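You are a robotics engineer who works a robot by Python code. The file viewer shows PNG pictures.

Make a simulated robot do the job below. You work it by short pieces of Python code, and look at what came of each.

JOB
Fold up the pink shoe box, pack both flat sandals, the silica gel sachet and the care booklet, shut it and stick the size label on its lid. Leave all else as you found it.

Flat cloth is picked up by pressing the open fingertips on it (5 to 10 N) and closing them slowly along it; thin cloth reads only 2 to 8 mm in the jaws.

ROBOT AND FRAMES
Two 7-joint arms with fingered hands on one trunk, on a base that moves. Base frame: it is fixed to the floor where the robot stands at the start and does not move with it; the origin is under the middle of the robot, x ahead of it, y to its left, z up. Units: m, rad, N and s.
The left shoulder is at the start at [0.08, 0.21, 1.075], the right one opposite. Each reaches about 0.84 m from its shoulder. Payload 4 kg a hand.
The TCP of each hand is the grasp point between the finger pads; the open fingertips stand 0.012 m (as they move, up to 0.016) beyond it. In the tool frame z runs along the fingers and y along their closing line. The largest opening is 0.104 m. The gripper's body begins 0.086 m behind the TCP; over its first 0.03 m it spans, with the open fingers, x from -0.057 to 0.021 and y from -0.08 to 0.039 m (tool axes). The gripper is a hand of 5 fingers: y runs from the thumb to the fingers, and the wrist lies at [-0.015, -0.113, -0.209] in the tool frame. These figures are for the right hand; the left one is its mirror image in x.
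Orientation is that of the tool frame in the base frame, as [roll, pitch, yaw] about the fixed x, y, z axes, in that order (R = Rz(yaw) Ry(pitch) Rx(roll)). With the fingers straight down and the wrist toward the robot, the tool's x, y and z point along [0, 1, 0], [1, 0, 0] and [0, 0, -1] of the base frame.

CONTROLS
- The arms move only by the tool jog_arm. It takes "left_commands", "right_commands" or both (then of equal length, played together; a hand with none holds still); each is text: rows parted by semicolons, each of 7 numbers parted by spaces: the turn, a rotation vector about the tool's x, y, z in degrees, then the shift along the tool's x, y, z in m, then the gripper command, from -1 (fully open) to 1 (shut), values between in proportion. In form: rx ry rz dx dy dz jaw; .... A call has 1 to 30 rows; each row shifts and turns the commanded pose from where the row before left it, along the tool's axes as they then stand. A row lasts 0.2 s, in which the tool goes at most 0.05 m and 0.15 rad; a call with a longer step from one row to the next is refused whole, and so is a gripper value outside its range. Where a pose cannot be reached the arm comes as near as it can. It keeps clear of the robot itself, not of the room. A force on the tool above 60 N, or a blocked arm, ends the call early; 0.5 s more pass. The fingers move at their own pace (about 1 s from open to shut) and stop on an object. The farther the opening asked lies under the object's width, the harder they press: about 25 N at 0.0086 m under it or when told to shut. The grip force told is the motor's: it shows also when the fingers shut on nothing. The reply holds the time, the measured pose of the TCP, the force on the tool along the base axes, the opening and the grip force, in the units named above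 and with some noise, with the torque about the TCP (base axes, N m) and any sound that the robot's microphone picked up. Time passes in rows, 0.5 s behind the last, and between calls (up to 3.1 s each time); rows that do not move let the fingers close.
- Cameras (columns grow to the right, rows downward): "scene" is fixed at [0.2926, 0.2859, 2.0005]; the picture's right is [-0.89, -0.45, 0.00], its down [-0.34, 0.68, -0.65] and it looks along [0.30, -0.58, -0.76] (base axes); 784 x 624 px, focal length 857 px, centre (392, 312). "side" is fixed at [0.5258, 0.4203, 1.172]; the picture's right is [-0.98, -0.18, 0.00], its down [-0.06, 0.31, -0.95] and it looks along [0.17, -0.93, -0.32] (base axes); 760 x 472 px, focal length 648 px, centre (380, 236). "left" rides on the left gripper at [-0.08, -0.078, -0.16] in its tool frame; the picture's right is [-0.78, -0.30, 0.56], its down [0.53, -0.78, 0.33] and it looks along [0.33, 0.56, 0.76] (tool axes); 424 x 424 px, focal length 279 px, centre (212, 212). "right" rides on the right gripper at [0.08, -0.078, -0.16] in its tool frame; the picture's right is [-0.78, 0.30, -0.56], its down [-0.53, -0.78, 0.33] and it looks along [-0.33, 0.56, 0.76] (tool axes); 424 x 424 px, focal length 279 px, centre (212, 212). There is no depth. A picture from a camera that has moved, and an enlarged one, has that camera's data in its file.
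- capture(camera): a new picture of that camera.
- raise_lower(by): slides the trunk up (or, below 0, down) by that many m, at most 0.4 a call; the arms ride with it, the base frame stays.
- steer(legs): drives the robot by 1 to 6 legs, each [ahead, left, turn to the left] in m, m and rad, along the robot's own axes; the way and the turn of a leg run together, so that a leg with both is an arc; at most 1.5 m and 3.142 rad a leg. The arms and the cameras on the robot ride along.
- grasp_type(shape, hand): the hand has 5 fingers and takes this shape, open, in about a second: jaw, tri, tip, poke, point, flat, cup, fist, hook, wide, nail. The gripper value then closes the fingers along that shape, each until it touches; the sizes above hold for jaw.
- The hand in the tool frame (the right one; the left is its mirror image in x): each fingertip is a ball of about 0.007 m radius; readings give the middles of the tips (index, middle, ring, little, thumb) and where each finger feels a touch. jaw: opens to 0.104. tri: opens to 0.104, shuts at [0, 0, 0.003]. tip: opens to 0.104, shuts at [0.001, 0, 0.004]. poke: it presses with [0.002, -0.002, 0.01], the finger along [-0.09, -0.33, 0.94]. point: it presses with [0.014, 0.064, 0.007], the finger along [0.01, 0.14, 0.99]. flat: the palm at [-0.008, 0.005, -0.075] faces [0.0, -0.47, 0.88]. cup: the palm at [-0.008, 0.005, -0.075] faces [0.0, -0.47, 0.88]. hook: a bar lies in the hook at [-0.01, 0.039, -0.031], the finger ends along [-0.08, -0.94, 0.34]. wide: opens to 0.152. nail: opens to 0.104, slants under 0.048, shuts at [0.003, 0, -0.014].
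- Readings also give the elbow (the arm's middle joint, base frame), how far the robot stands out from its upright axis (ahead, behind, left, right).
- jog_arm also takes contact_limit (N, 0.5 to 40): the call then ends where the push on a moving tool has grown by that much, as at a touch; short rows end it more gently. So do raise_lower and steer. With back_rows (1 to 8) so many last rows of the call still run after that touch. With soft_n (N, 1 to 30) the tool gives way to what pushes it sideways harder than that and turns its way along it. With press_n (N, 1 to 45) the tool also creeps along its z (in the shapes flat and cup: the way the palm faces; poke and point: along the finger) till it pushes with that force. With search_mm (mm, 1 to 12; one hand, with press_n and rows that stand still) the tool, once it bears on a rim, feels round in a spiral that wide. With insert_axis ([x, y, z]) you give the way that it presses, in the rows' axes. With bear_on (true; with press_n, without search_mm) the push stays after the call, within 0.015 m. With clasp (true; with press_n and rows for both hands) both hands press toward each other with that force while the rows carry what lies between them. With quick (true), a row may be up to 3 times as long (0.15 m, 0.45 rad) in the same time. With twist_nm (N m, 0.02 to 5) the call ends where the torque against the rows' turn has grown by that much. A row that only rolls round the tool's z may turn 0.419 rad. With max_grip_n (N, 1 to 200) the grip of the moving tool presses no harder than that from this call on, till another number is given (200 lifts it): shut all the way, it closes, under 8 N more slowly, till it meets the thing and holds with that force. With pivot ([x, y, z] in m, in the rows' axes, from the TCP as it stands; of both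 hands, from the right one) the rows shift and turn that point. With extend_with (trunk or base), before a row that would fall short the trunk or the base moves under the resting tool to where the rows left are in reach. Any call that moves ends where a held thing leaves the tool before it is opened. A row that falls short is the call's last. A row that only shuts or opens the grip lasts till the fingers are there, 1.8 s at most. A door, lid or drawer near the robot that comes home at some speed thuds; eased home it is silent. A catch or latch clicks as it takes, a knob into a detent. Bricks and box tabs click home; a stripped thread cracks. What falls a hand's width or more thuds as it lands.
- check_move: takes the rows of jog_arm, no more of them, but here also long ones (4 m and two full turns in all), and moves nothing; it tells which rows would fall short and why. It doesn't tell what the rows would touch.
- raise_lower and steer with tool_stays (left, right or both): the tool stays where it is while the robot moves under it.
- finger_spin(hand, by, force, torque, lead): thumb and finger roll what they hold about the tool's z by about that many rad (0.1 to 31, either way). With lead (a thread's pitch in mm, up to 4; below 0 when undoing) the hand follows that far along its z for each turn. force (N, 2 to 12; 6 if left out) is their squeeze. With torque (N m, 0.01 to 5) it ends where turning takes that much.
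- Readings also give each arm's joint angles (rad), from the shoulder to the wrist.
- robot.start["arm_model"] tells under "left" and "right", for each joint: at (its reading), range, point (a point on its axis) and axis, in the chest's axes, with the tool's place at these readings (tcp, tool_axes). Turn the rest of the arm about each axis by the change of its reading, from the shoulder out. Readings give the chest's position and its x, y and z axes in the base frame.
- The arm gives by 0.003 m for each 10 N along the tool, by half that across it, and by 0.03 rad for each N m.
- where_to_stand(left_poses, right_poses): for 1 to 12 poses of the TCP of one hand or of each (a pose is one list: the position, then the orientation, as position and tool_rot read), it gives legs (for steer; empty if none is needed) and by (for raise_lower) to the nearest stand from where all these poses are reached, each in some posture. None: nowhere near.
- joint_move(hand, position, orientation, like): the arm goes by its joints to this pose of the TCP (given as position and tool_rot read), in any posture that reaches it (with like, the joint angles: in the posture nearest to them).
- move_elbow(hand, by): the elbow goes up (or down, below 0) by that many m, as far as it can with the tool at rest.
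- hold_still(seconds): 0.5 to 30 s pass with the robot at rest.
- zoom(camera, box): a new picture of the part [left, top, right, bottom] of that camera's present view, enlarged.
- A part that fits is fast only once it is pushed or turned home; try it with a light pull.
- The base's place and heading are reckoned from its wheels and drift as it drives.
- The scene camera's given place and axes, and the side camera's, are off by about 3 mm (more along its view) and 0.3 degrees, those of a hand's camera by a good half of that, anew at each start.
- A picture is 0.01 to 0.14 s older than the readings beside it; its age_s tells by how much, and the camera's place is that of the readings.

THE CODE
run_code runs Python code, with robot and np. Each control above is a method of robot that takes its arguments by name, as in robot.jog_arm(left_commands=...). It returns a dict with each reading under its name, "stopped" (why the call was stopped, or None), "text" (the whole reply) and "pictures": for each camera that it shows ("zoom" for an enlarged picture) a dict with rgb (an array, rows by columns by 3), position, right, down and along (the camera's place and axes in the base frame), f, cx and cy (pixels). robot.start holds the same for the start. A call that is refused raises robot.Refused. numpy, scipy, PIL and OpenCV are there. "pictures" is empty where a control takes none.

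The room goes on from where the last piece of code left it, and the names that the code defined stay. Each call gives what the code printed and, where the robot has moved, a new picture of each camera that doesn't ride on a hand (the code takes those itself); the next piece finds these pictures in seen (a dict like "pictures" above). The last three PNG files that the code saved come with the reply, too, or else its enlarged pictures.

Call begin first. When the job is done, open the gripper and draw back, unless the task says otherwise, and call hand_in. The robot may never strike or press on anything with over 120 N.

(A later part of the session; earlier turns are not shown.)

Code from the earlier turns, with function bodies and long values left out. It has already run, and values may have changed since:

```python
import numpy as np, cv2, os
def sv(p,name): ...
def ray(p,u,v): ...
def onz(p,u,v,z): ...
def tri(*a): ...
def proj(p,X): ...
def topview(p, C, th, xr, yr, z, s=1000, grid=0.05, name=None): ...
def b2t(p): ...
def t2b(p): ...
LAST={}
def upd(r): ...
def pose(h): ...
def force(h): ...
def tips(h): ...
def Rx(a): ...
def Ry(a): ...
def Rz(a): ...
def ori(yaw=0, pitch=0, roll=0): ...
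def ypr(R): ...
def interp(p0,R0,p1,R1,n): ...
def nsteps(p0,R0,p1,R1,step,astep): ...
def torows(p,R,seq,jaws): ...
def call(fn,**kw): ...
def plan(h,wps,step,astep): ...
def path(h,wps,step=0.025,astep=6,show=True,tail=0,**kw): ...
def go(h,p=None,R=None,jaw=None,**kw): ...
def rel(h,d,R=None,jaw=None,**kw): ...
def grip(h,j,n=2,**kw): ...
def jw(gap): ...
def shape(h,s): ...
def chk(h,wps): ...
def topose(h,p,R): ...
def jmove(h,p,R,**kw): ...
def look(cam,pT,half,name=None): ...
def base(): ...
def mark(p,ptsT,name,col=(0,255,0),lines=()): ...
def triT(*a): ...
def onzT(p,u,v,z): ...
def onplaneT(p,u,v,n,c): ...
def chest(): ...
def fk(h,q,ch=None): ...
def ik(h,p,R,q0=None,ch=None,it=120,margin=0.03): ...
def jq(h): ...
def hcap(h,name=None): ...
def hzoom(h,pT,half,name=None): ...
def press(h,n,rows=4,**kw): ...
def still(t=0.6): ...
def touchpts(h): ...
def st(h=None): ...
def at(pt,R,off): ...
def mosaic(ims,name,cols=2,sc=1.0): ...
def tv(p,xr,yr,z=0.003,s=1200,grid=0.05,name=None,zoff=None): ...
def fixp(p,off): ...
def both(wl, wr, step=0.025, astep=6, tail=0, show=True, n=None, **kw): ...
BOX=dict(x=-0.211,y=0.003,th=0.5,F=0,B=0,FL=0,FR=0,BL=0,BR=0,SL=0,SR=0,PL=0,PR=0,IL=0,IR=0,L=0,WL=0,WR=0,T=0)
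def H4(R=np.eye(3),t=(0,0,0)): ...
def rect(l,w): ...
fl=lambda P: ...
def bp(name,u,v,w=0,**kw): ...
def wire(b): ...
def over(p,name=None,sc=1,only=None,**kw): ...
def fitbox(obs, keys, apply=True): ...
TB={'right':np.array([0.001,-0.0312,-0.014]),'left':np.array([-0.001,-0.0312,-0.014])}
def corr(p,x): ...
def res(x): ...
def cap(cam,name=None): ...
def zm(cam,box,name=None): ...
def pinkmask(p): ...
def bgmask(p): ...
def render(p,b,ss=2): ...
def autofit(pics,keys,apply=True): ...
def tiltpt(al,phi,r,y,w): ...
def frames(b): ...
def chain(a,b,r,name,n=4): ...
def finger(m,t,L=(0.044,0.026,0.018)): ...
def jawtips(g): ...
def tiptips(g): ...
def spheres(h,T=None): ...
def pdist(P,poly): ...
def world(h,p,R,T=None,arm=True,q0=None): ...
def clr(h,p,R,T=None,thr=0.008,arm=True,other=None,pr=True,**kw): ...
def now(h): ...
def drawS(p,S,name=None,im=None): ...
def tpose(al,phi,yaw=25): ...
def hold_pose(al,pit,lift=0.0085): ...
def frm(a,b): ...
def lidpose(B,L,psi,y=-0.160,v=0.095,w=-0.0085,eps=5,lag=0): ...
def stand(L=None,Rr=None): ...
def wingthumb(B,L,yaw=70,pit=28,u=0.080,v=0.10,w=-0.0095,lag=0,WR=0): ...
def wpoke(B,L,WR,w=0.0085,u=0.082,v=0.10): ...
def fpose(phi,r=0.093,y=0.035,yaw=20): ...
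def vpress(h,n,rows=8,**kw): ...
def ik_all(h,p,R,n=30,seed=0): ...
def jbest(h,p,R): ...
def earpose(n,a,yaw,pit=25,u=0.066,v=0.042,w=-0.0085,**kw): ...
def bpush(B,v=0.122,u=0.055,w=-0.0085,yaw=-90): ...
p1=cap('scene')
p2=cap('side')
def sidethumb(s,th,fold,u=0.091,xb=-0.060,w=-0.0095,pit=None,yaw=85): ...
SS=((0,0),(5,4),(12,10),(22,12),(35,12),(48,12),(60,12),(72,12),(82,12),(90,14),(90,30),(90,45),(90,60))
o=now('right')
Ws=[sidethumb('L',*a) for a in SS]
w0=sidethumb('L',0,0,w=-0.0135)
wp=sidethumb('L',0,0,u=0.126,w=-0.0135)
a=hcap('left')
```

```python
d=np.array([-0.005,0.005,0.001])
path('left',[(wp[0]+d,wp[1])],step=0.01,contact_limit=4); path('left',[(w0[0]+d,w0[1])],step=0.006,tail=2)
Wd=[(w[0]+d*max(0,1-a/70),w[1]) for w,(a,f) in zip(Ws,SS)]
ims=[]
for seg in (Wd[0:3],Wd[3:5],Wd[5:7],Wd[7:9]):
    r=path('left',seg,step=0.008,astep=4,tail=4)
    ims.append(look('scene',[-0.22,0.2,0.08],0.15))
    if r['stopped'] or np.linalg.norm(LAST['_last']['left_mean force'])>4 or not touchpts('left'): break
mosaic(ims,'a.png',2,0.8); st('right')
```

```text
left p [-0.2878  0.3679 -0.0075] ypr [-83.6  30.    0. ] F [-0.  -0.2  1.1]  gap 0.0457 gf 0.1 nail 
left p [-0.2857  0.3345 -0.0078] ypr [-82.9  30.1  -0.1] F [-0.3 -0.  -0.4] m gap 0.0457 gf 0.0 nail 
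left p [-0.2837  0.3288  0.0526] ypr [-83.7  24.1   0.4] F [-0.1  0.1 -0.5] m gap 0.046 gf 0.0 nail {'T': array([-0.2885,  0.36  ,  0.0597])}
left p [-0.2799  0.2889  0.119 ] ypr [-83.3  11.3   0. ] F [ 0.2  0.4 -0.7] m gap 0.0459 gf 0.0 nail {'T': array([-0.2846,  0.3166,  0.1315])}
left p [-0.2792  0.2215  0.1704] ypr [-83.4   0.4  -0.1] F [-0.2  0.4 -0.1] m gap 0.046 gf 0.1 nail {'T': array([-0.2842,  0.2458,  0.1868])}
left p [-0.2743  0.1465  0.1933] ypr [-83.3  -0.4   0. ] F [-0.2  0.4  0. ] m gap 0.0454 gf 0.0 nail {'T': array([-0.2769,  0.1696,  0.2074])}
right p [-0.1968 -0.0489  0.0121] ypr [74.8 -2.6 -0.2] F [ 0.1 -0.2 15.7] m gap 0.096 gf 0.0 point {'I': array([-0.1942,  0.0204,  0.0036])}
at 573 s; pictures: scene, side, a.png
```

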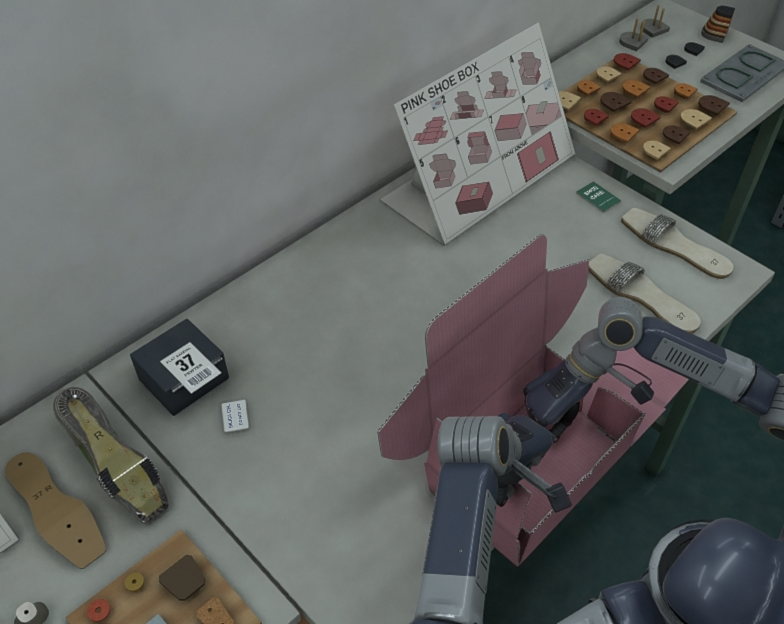

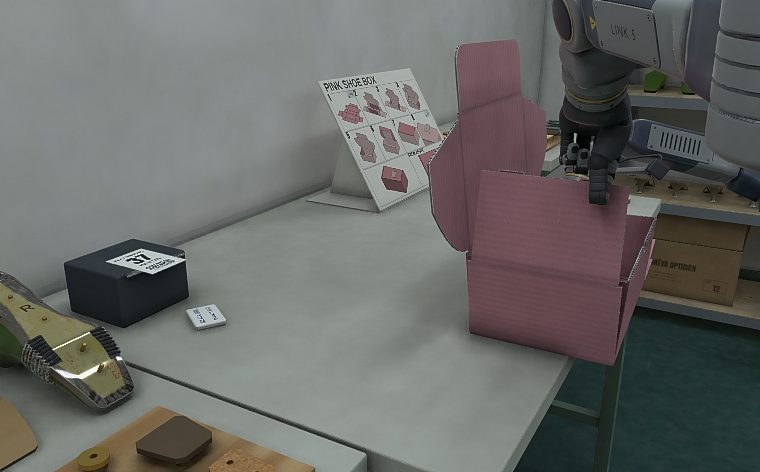

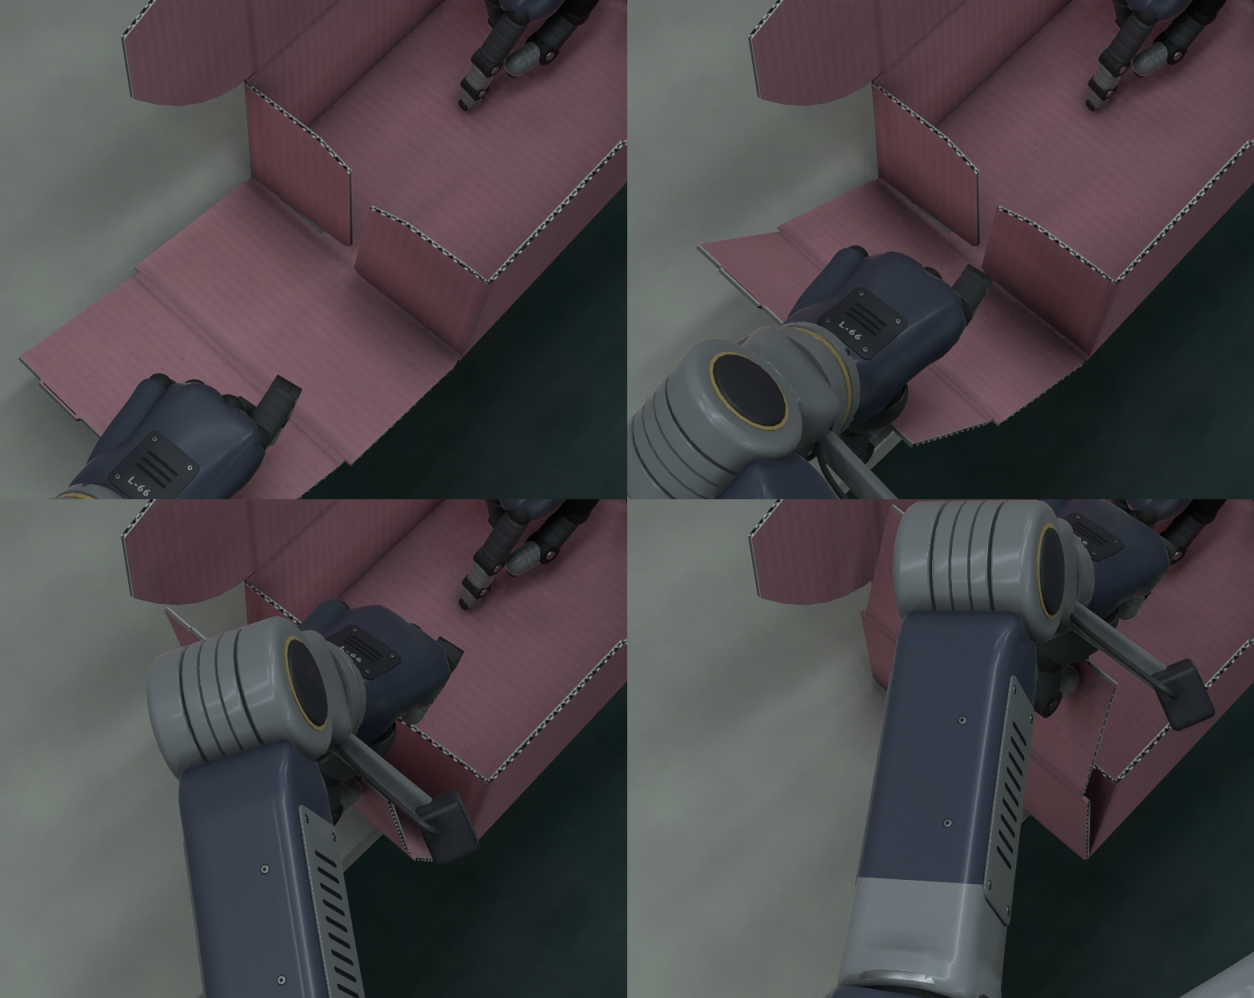

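```python
ims=[]
for seg in (Wd[9:10],Wd[10:11],Wd[11:12],Wd[12:13]):
    r=path('left',seg,step=0.006,astep=4,tail=4)
    ims.append(hcap('left'))
    if r['stopped'] or np.linalg.norm(LAST['_last']['left_mean force'])>4 or not touchpts('left'): break
mosaic(ims,'a.png',4); st('right')
over(look('side',[-0.22,0.15,0.1],0.13),'b.png',only=['SL','PL','IL','F','B'],SL=90,PL=30,IL=30)
```

```text
left p [-0.2729  0.1134  0.1907] ypr [-83.3   0.4  -0. ] F [0.  1.  0.2] m gap 0.0464 gf 0.1 nail {'T': array([-0.2783,  0.1374,  0.2029])}
left p [-0.2756  0.0891  0.186 ] ypr [-83.4  -1.8   0.1] F [0.1 0.9 0.6] m gap 0.0464 gf 0.1 nail {'T': array([-0.2762,  0.1152,  0.1927])}
left p [-0.2736  0.0691  0.169 ] ypr [-83.4  -4.1  -0.5] F [-0.1  0.7  1.2] m gap 0.0464 gf 0.1 nail {'T': array([-0.2747,  0.0945,  0.1768])}
left p [-0.272   0.0503  0.1495] ypr [-83.3  -6.3   0.5] F [0.3 0.8 1.2] m gap 0.0459 gf 0.0 nail {'T': array([-0.2729,  0.075 ,  0.1577])}
right p [-0.1971 -0.0491  0.0121] ypr [74.7 -2.4 -0.2] F [ 1.1  1.  16.5] m gap 0.0 gf 0.1 point {'I': array([-0.1944,  0.0206,  0.0042])}
at 582 s; pictures: scene, side, a.png, b.png
```

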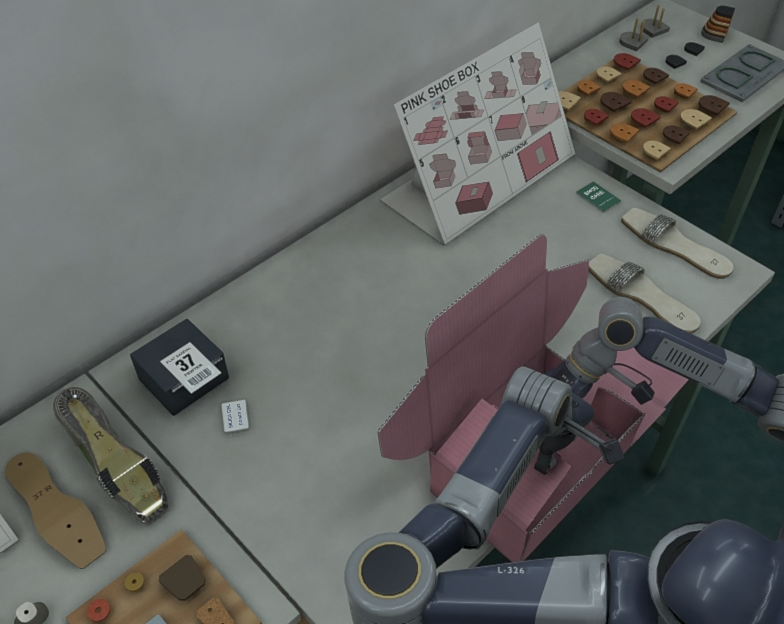

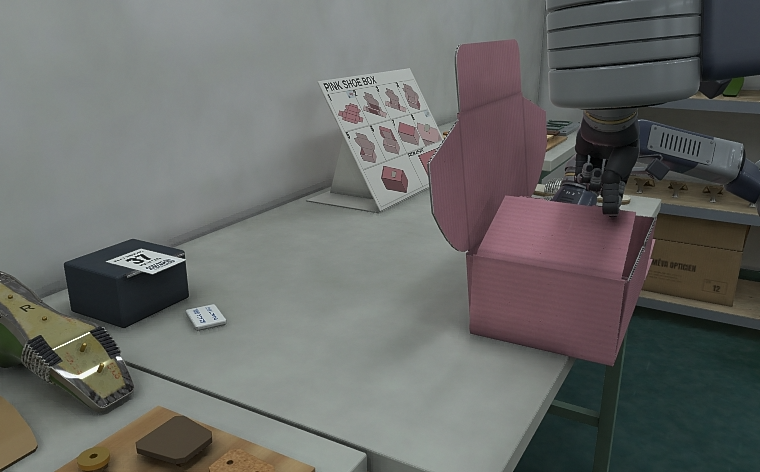

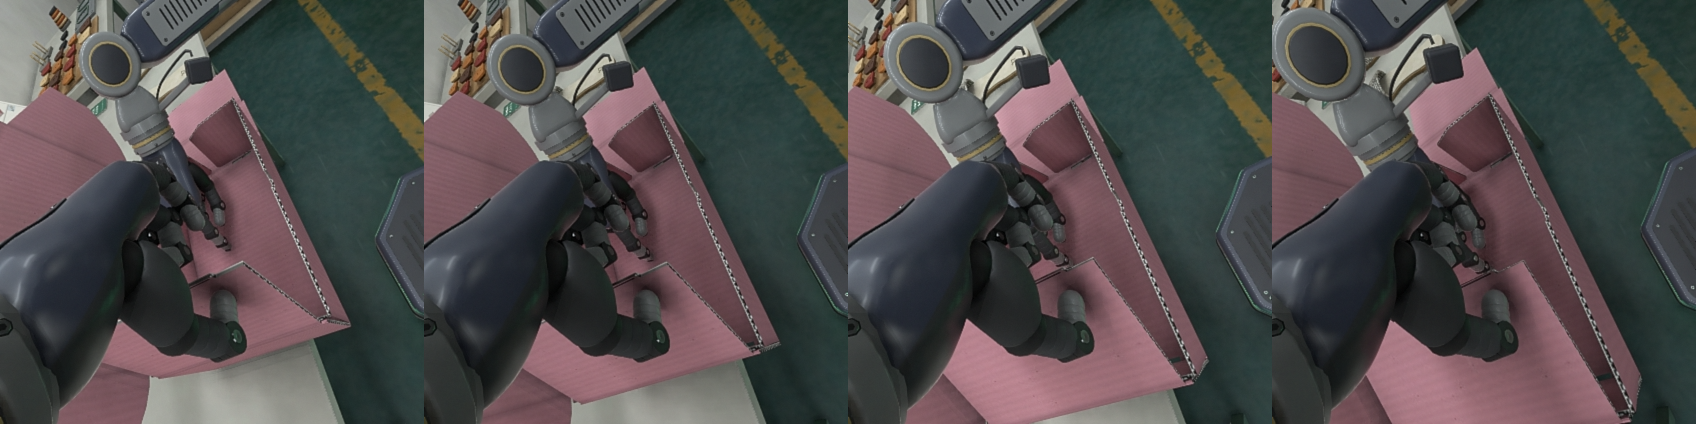

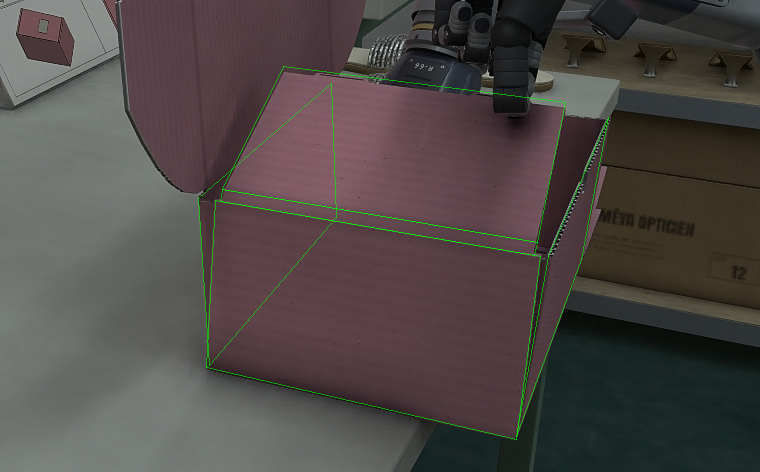

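```python
a=look('side',bp('base',-0.086,0.14,0.105),0.025)
path('left',[sidethumb('L',*x) for x in ((90,45),(85,36),(76,32),(66,30),(58,28))],step=0.012,tail=3)
b=look('side',[-0.22,0.15,0.1],0.13); c=hcap('left')
mosaic([a,over(b,only=['SL','PL','IL'],SL=60,PL=30,IL=5),over(c,only=['SL','PL','IL'],SL=60,PL=30,IL=5)],'a.png',2)
```

```text
left p [-0.2762  0.2022  0.1767] ypr [-83.5   0.   -0.1] F [-0.1  0.1  0.1] m gap 0.0462 gf 0.1 nail
at 586 s; pictures: scene, side, a.png
```

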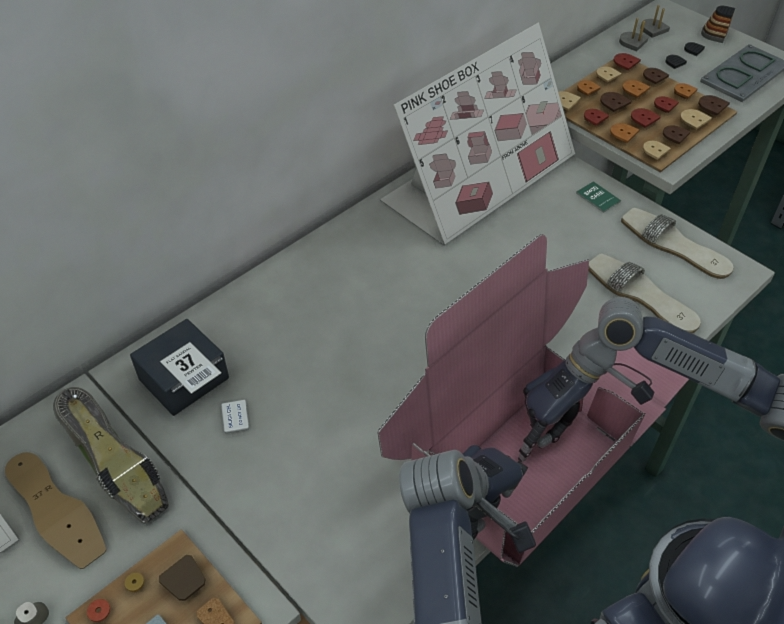

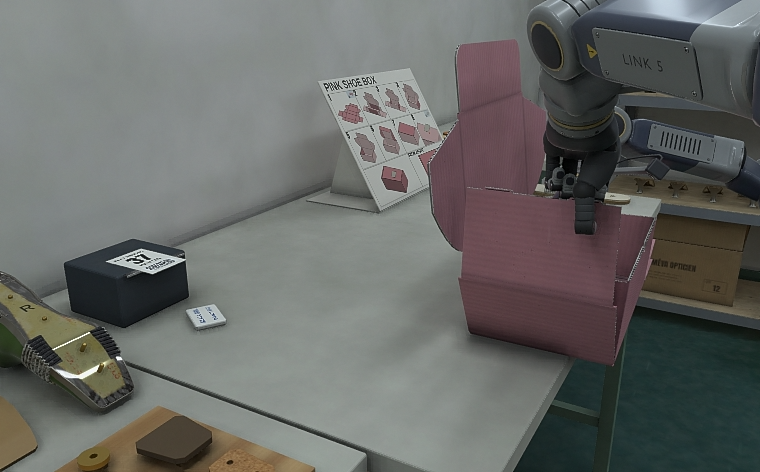

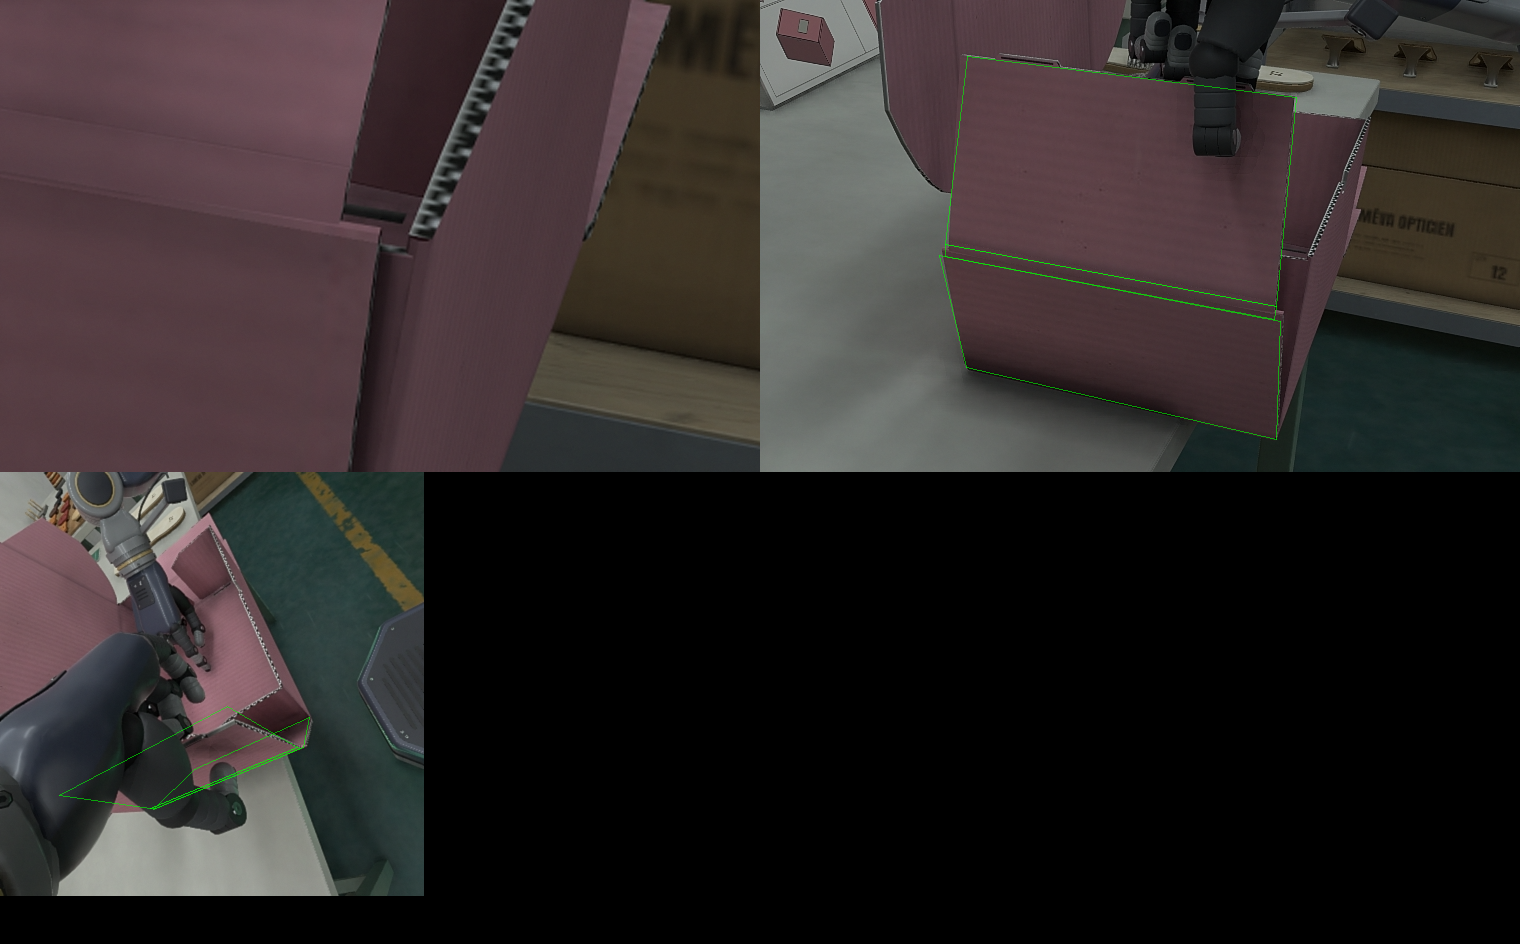

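```python
BOX.update(SL=62,PL=32,IL=5)
rel('left',[0,0.03,0.05]); go('left',[-0.24,0.30,0.24],ori(-85,30)); shape('left','jaw')
def split(f): P=min(f*0.85,92); return P,f-P
def rollpose(s,S,f,u=0.058,d=None,c=0.0,pit=None,gap=None,w=-0.0085,xb=-0.012):
    h='left' if s=='L' else 'right'; sg=1 if s=='L' else -1
    P,I=split(f); b=dict(BOX,x=0,y=0,th=0); b.update({'S'+s:S,'P'+s:P,'I'+s:I})
    F=(frames(b)['I'+s]@np.array([u,0,w,1]))[:3]; Fy,Fz=sg*F[1],F[2]
    if d is not None:
        Ty,Tz=0.1435+0.0015+0.008+c,0.1085-d
        pit=np.degrees(np.arctan2(Fz-Tz,Ty-Fy)); gap=np.hypot(Fz-Tz,Ty-Fy)-0.015
    R=ori(-sg*90,pit); p=np.array([xb,sg*Fy,Fz])-R@np.array([0,gap/2+0.007,0.004])
    Rb=Rz(BOX['th']); return (Rb@p+[BOX['x'],BOX['y'],0],Rb@R,jw(gap)),gap,{'S'+s:S,'P'+s:P,'I'+s:I}
RS=[(62,37,dict(pit=55,gap=0.085)),(78,40,dict(pit=55,gap=0.085)),(90,46,dict(pit=52,gap=0.088)),(90,62,dict(pit=45,gap=0.085)),(90,76,dict(d=0.026,c=0.006)),
    (90,90,dict(d=0.03,c=0.002)),(90,105,dict(d=0.036,c=0.001)),(90,120,dict(d=0.042)),(90,135,dict(d=0.049,u=0.06)),(90,150,dict(d=0.056,u=0.062)),(90,162,dict(d=0.061,u=0.063)),(90,172,dict(d=0.064,u=0.064))]
o=now('right'); WR_=[]
for S,f,k in RS:
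    w,g,b=rollpose('L',S,f,**k); WR_.append(w); print(f,round(g,3),end=' '); clr('left',w[0],w[1],jawtips(g),other=o,**b)
wp=rollpose('L',62,37,pit=55,gap=0.085,w=-0.035)[0]
chk('left',[wp]+WR_)
```

```text
left p [-0.276   0.2338  0.2275] ypr [-83.5   0.   -0.1] F [ 0.1  0.3 -0.5]  gap 0.0462 gf 0.1 nail 
left p [-0.2385  0.2996  0.2393] ypr [-85.1  29.9   0.2] F [-0.7 -0.  -0.1]  gap 0.0462 gf 0.1 nail 
37 0.085 l [-0.233  0.24   0.123] [-88.4  55.    0. ] M3/IL:0 I3/IL:1 R3/IL:3
40 0.085 l [-0.232  0.191  0.13 ] [-88.4  55.    0. ] M3/IL:-0 I3/IL:1 R3/IL:4
46 0.088 l [-0.231  0.154  0.123] [-88.4  52.   -0. ] M3/IL:0 I3/IL:1 R3/IL:4
62 0.085 l [-0.231  0.145  0.115] [-88.4  45.    0. ] M3/IL:-0 I3/IL:1 R3/IL:4
76 0.077 l [-0.231  0.139  0.112] [-88.4  34.    0. ] M3/IL:-0 I3/IL:1 R3/IL:4 T3/SL:7
90 0.071 l [-0.23   0.134  0.102] [-88.4  27.7   0. ] M3/IL:0 I3/IL:1 T3/SL:3 R3/IL:4 T3/FL:5
105 0.066 l [-0.23   0.133  0.091] [-88.4  21.1   0. ] M3/IL:0 I3/IL:1 T3/SL:2 T3/FL:4 R3/IL:4
120 0.059 l [-0.23   0.134  0.081] [-88.4  15.8   0. ] M3/IL:0 I3/IL:0 T3/SL:0 T3/FL:3 R3/IL:4
135 0.051 l [-0.231  0.137  0.07 ] [-88.4  10.8   0. ] M3/IL:0 I3/IL:0 T3/SL:0 T3/FL:2 R3/IL:3
150 0.04 l [-0.231  0.142  0.06 ] [-88.4   6.6   0. ] M3/IL:0 I3/IL:0 T3/SL:0 T3/FL:2 R3/IL:3
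162 0.029 l [-0.231  0.147  0.053] [-88.4   4.5   0. ] M3/IL:0 I3/IL:0 T3/SL:0 R3/IL:2 T3/FL:2 L3/IL:6
172 0.019 l [-0.231  0.152  0.049] [-88.4   2.6   0. ] M3/IL:0 I3/IL:0 T3/SL:0 R3/IL:1 T3/FL:2 L3/IL:4 T2/SL:5 T2/FL:7
every row is in reach
left fingertips at the last pose, as now bent (base frame): [[0.419, -0.382, 0.829], [0.435, -0.386, 0.828], [0.452, -0.391, 0.831], [0.468, -0.392, 0.847], [0.459, -0.273, 0.824]]
at 591 s; pictures: scene, side
```

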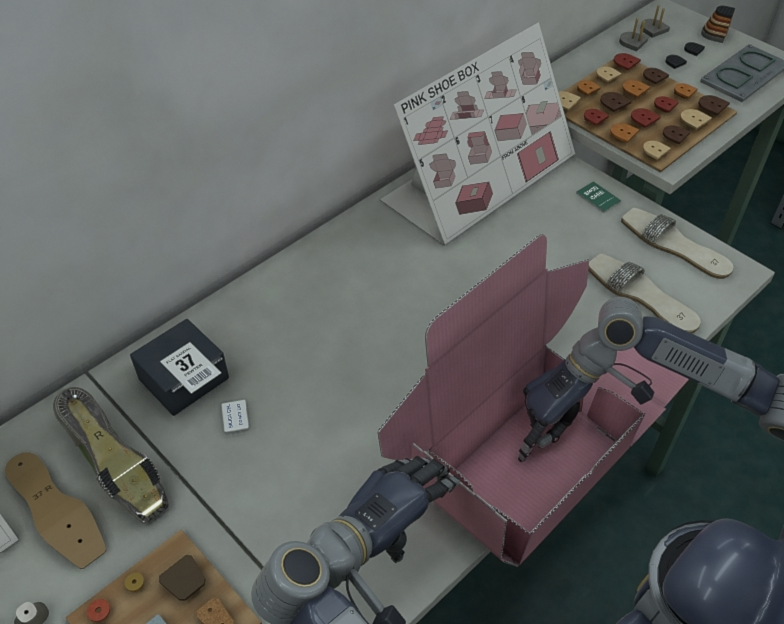

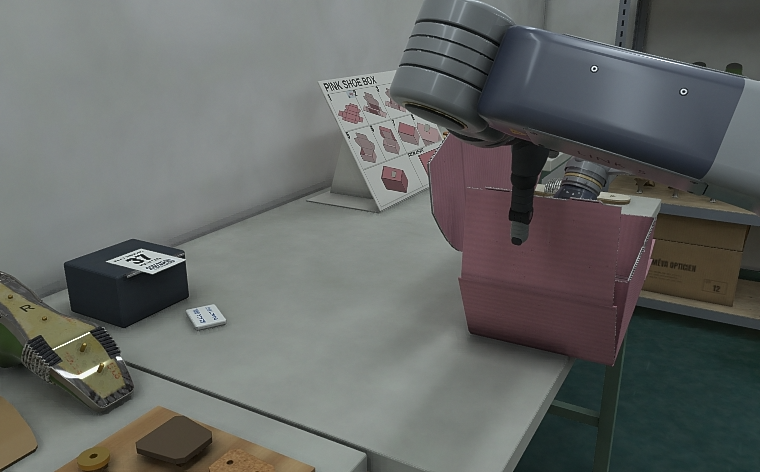

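```python
path('left',[(wp[0]+[0,0.01,0.03],wp[1],wp[2]),wp]); 
ims=[]
for seg in (WR_[0:3],WR_[3:5],WR_[5:6],WR_[6:7],WR_[7:8]):
    r=path('left',seg,step=0.006,astep=3,tail=4)
    ims.append(hcap('right')); ims.append(hcap('left'))
    if r['stopped'] or np.linalg.norm(LAST['_last']['left_mean force'])>6: break
mosaic(ims[2:],'a.png',4); st('right')
look('side',[-0.22,0.15,0.08],0.1,'b.png');
```

```text
left p [-0.2354  0.2661  0.1269] ypr [-88.1  55.   -0.7] F [-0.2  0.2  0. ]  gap 0.085 gf 0.1 jaw 
left p [-0.2323  0.1537  0.1215] ypr [-88.5  52.5   0.2] F [-0.1  1.   0.7] m gap 0.087 gf 0.0 jaw {'M': array([-0.2216,  0.1118,  0.1563])}
left p [-0.2302  0.1397  0.1119] ypr [-88.2  33.6   0.3] F [0.3 1.  1.6] m gap 0.0758 gf 0.0 jaw {'M': array([-0.219 ,  0.0952,  0.1274])}
left p [-0.2294  0.1334  0.1039] ypr [-88.4  27.7  -0.1] F [0.1 1.1 1.9] m gap 0.0702 gf 0.0 jaw {'M': array([-0.2162,  0.0902,  0.1128])}
left p [-0.23    0.1351  0.0891] ypr [-88.5  21.2   0.1] F [0.7 2.1 3.6] m gap 0.0637 gf 1.3 jaw {'I': array([-0.2349,  0.0997,  0.0931]), 'M': array([-0.2165,  0.098 ,  0.0928]), 'T': array([-0.2307,  0.1645,  0.0721])}
left p [-0.2308  0.1345  0.0833] ypr [-88.3  15.6   0.1] F [0.  2.5 4.1] m gap 0.0584 gf 0.8 jaw {'I': array([-0.2354,  0.1018,  0.0844]), 'R': array([-0.2021,  0.1081,  0.0857]), 'T': array([-0.2317,  0.1647,  0.0705])}
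right p [-0.197  -0.0491  0.0124] ypr [75.1 -2.5 -0.1] F [ 0.4 -1.  16.4] m gap 0.0 gf 0.1 point {'I': array([-0.1951,  0.0192,  0.0047])}
at 607 s; pictures: scene, side, a.png, b.png
```

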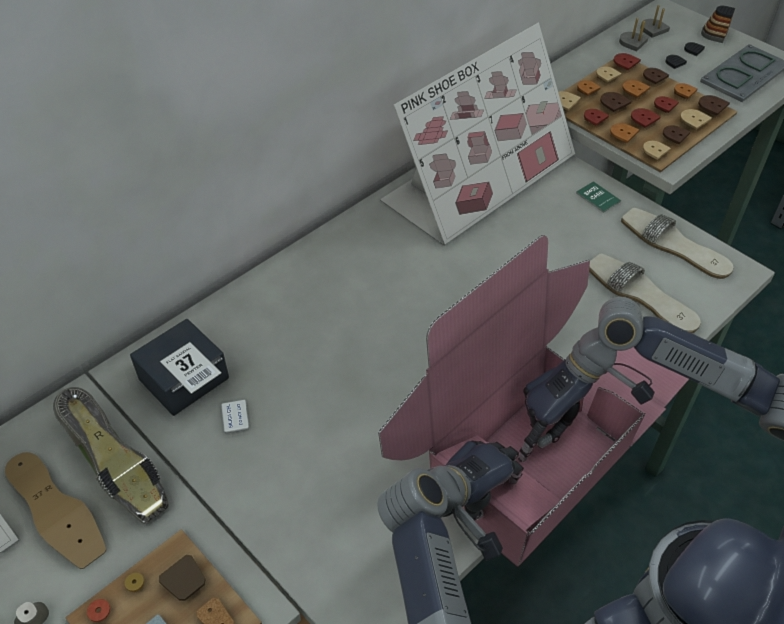

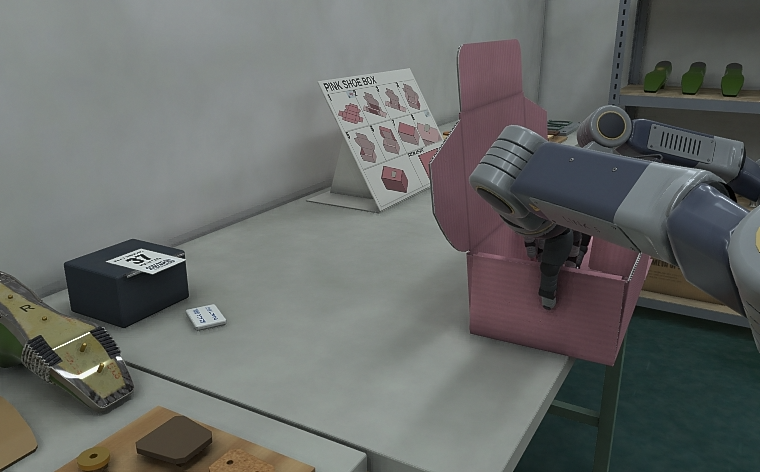

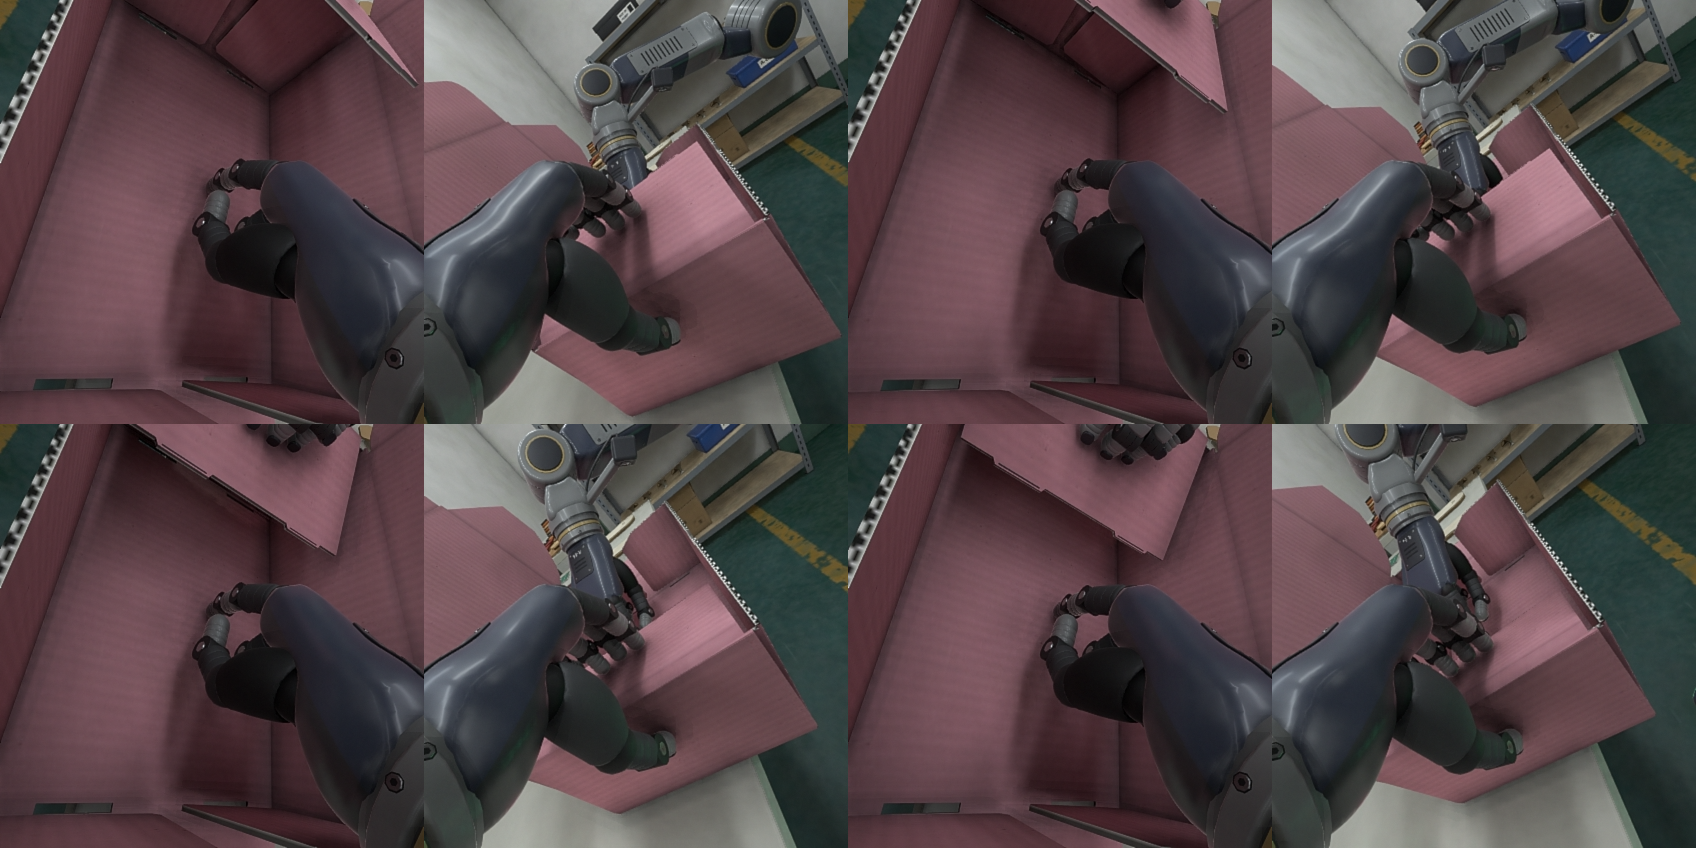

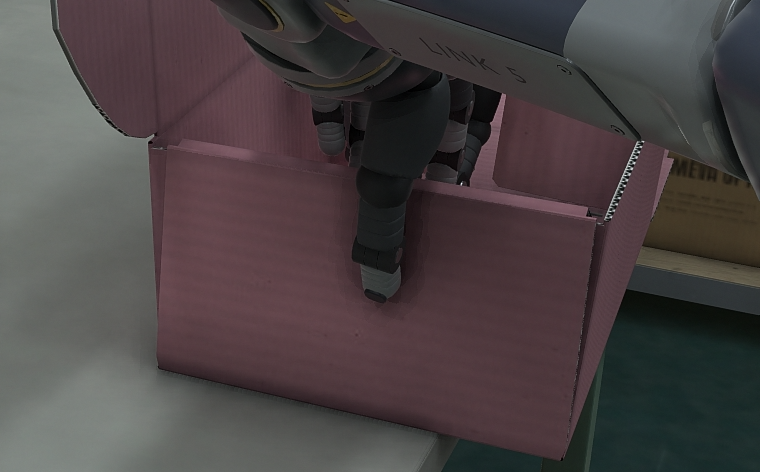

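```python
ims=[]
for seg in (WR_[8:9],WR_[9:10],WR_[10:11],WR_[11:12]):
    r=path('left',[(w[0]+[0,0.0015,0],w[1],w[2]) for w in seg],step=0.004,astep=2,tail=4)
    ims.append(hcap('right'))
    if r['stopped'] or np.linalg.norm(LAST['_last']['left_mean force'])>9: break
mosaic(ims,'a.png',4); st('right')
hzoom('right',bp('base',0,0.135,0.01),0.09,'b.png');
```

```text
left p [-0.2306  0.138   0.0683] ypr [-88.9  10.6  -0.1] F [-0.7  2.5  4.4] m gap 0.0497 gf 0.6 jaw {'I': array([-0.2364,  0.1101,  0.0664]), 'M': array([-0.2193,  0.1106,  0.0667]), 'T': array([-0.2312,  0.1647,  0.0591])}
left p [-0.2306  0.1425  0.0604] ypr [-88.2   6.6  -0.1] F [0.2 4.  3.7] m gap 0.0384 gf 0.8 jaw {'I': array([-0.2353,  0.1209,  0.0551]), 'T': array([-0.2323,  0.1636,  0.0539])}
left p [-0.2307  0.1482  0.0532] ypr [-88.1   4.8  -0.2] F [-0.5  5.2  4.4] m gap 0.0307 gf 2.4 jaw {'I': array([-0.2366,  0.1331,  0.0494]), 'R': array([-0.2028,  0.134 ,  0.0532]), 'T': array([-0.2319,  0.1644,  0.0488])}
left p [-0.2311  0.154   0.0488] ypr [-88.5   2.8   0.1] F [0.7 0.9 6.2] m gap 0.0229 gf 12.2 jaw {'I': array([-0.2358,  0.1417,  0.0456]), 'M': array([-0.2198,  0.1429,  0.0454]), 'R': array([-0.2025,  0.1444,  0.048 ]), 'T': array([-0.2303,  0.1646,  0.0462])}
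right p [-0.198  -0.048   0.0119] ypr [74.8 -2.5 -0.2] F [ 0.4  0.1 16.6] m gap 0.0959 gf 0.0 point {'I': array([-0.1957,  0.022 ,  0.0036])}
at 615 s; pictures: scene, side, a.png, b.png
```

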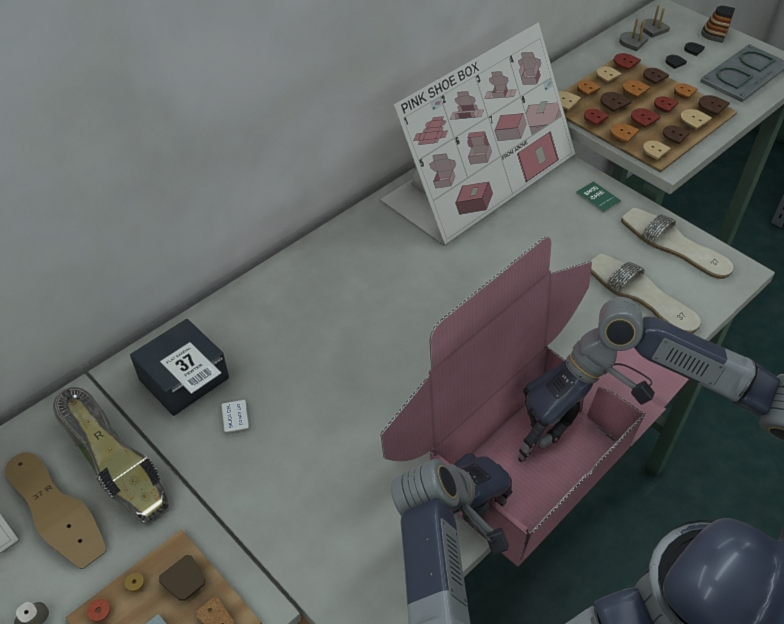

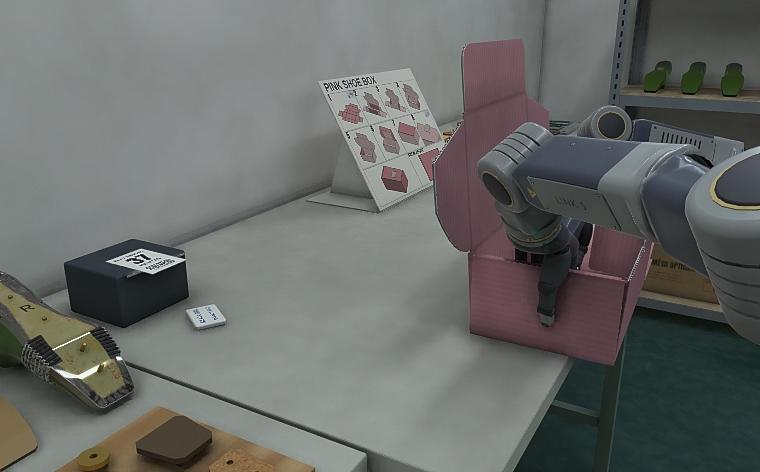

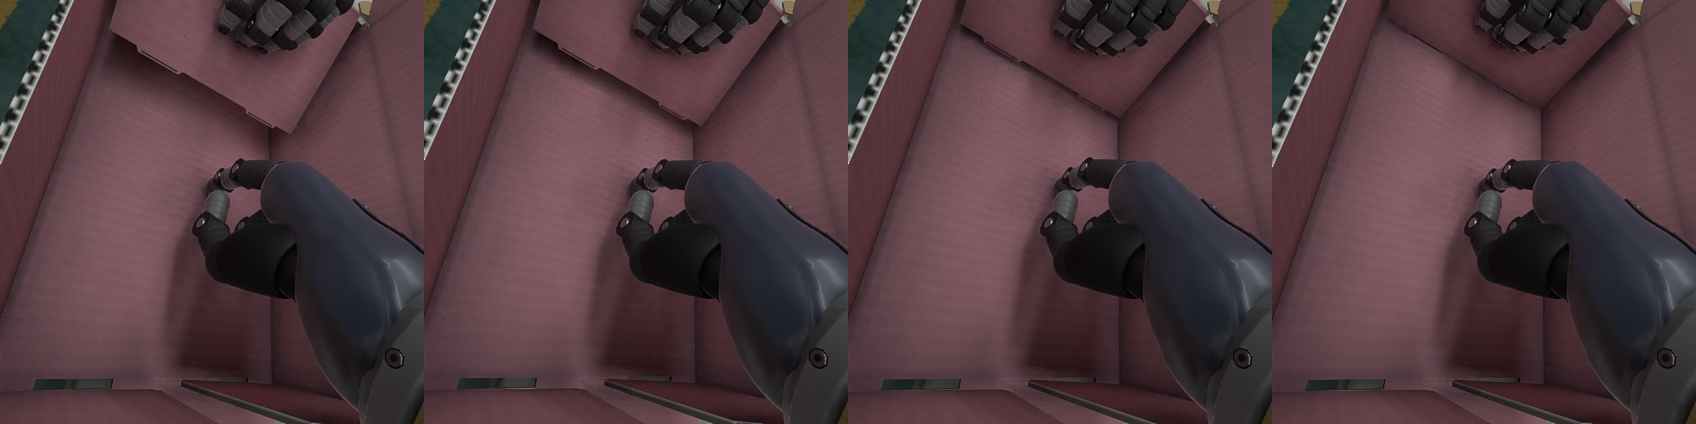

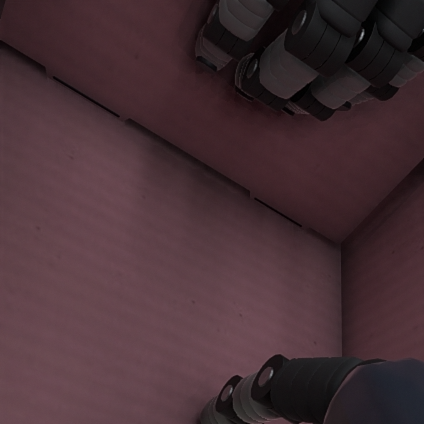

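```python
def pinch(s,gap,z,yc=0.1405,xb=-0.012,pit=0):
    sg=1 if s=='L' else -1
    return (bp('base',xb,sg*yc,z-0.0015),Rz(BOX['th'])@ori(-sg*90,pit),jw(gap))
print(pinch('L',0.01,0.05)[0])
r=path('left',[pinch('L',0.012,0.0515,0.139,pit=1.5)],step=0.002,astep=1,tail=4)
a=hzoom('right',bp('base',0,0.135,0.01),0.09)
r=path('left',[pinch('L',0.003,0.052,0.1405,pit=0.5)],step=0.002,astep=1,tail=4)
b=hzoom('right',bp('base',0,0.135,0.01),0.09); mosaic([a,b],'a.png',2,1.5)
```

```text
[-0.2311  0.1567  0.05  ]
left p [-0.2316  0.1555  0.0514] ypr [-88.4   1.4  -0.2] F [ 1.5  0.5 -0.1] m gap 0.0172 gf 15.2 jaw {'I': array([-0.2371,  0.144 ,  0.0477]), 'M': array([-0.2203,  0.1459,  0.0483]), 'R': array([-0.2042,  0.1474,  0.0515]), 'T': array([-0.2312,  0.1643,  0.0485])}
left p [-0.2304  0.1582  0.0506] ypr [-88.3   0.3   0. ] F [-0.3  3.5 -0.1] m gap 0.0097 gf 23.3 jaw {'I': array([-0.2375,  0.1537,  0.0489]), 'M': array([-0.2205,  0.1548,  0.0489]), 'T': array([-0.2315,  0.1624,  0.0488])}
at 618 s; pictures: scene, side, a.png
```

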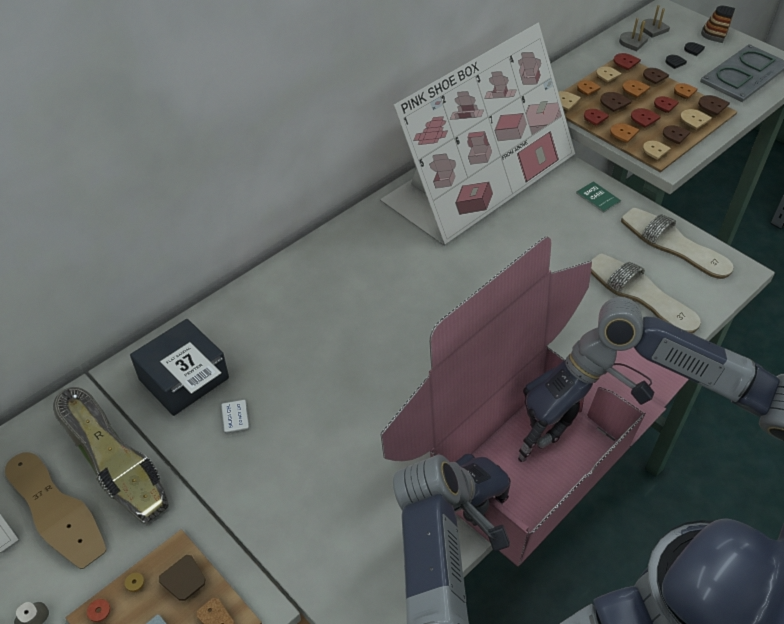

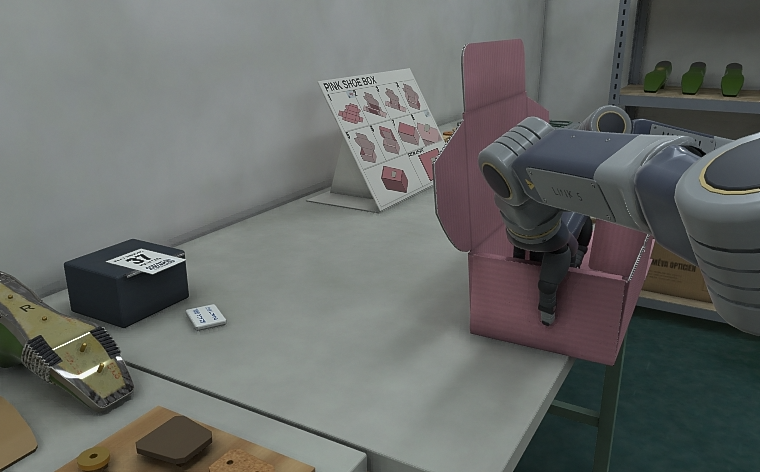

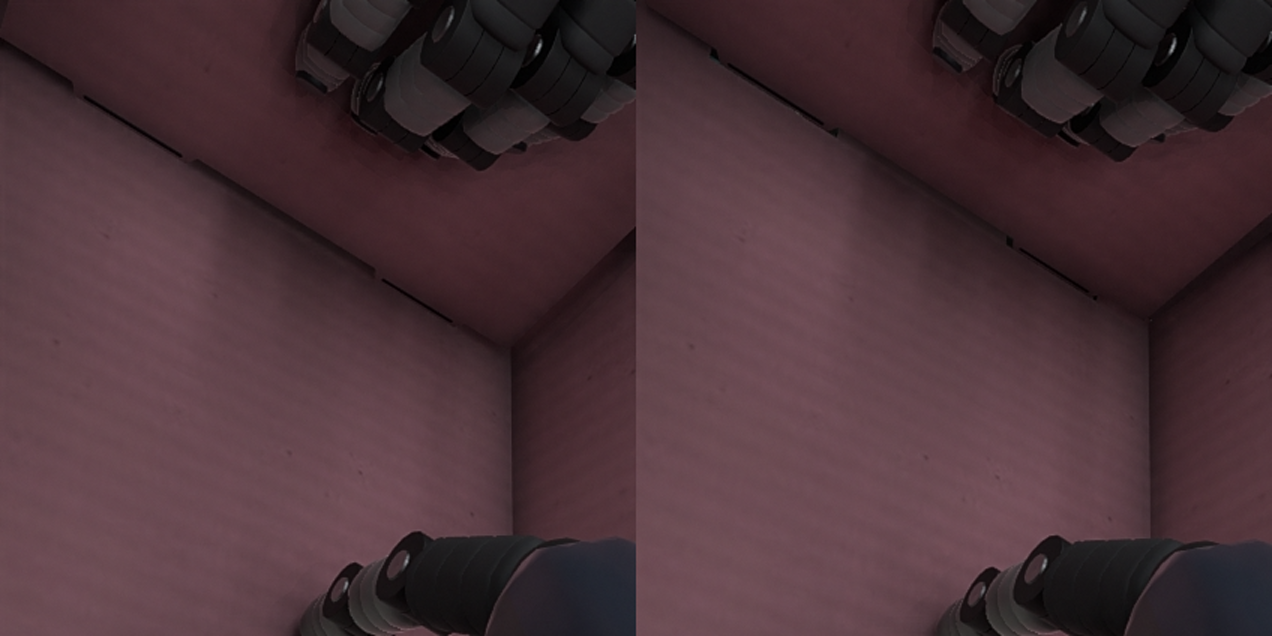

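```python
print([k for k in LAST['_last'] if not k.startswith(('left_','right_'))]); print(LAST['_last']['text'][-400:])
grip('left',1.0,3)
a=hzoom('right',bp('base',-0.047,0.137,0.003),0.03)
grip('left',jw(0.02),3); grip('left',jw(0.05),3)
b=hzoom('right',bp('base',-0.047,0.137,0.003),0.03); c=hzoom('right',bp('base',0.047,0.137,0.003),0.03); mosaic([a,b,c,hcap('right')],'a.png',4)
```

```text
['stopped', 'text', 'clock', "left joints allow a turn about the tool's z of", 'trunk travel left (down, up)', 'robot x, y, heading', 'stands out', 'chest position', 'chest axes', 'pictures']
05, 1.59, 0.895, -1.401, -0.871]
right_elbow: [0.0735, -0.6557, 0.9211]
left joints allow a turn about the tool's z of: [2.618, -2.443]
trunk travel left (down, up): [-0.567, 0.273]
robot x, y, heading: [0.0249, -0.3115, -0.342]
stands out: [0.505, 0.27, 0.528, 0.379]
chest position: [0.0238, -0.3089, 1.1902]
chest axes: [[0.9433, -0.3321, -0.001], [0.3321, 0.9433, -0.0011], [0.0013, 0.0006, 1.0]]
left p [-0.2304  0.1581  0.051 ] ypr [-88.3   0.3   0. ] F [-0.1  4.3 -0.3] m gap 0.008 gf 24.6 jaw {'I': array([-0.2373,  0.1536,  0.0481]), 'M': array([-0.2211,  0.1544,  0.0493]), 'T': array([-0.2312,  0.1627,  0.0488])}
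left p [-0.2308  0.1582  0.0506] ypr [-88.3   0.4   0.1] F [0.2 0.3 0.4] m gap 0.02 gf 0.0 jaw 
left p [-0.2308  0.1582  0.0506] ypr [-88.3   0.4   0.1] F [ 0.1 -0.1 -0. ] m gap 0.0487 gf 0.1 jaw
at 623 s; pictures: scene, side, a.png
```

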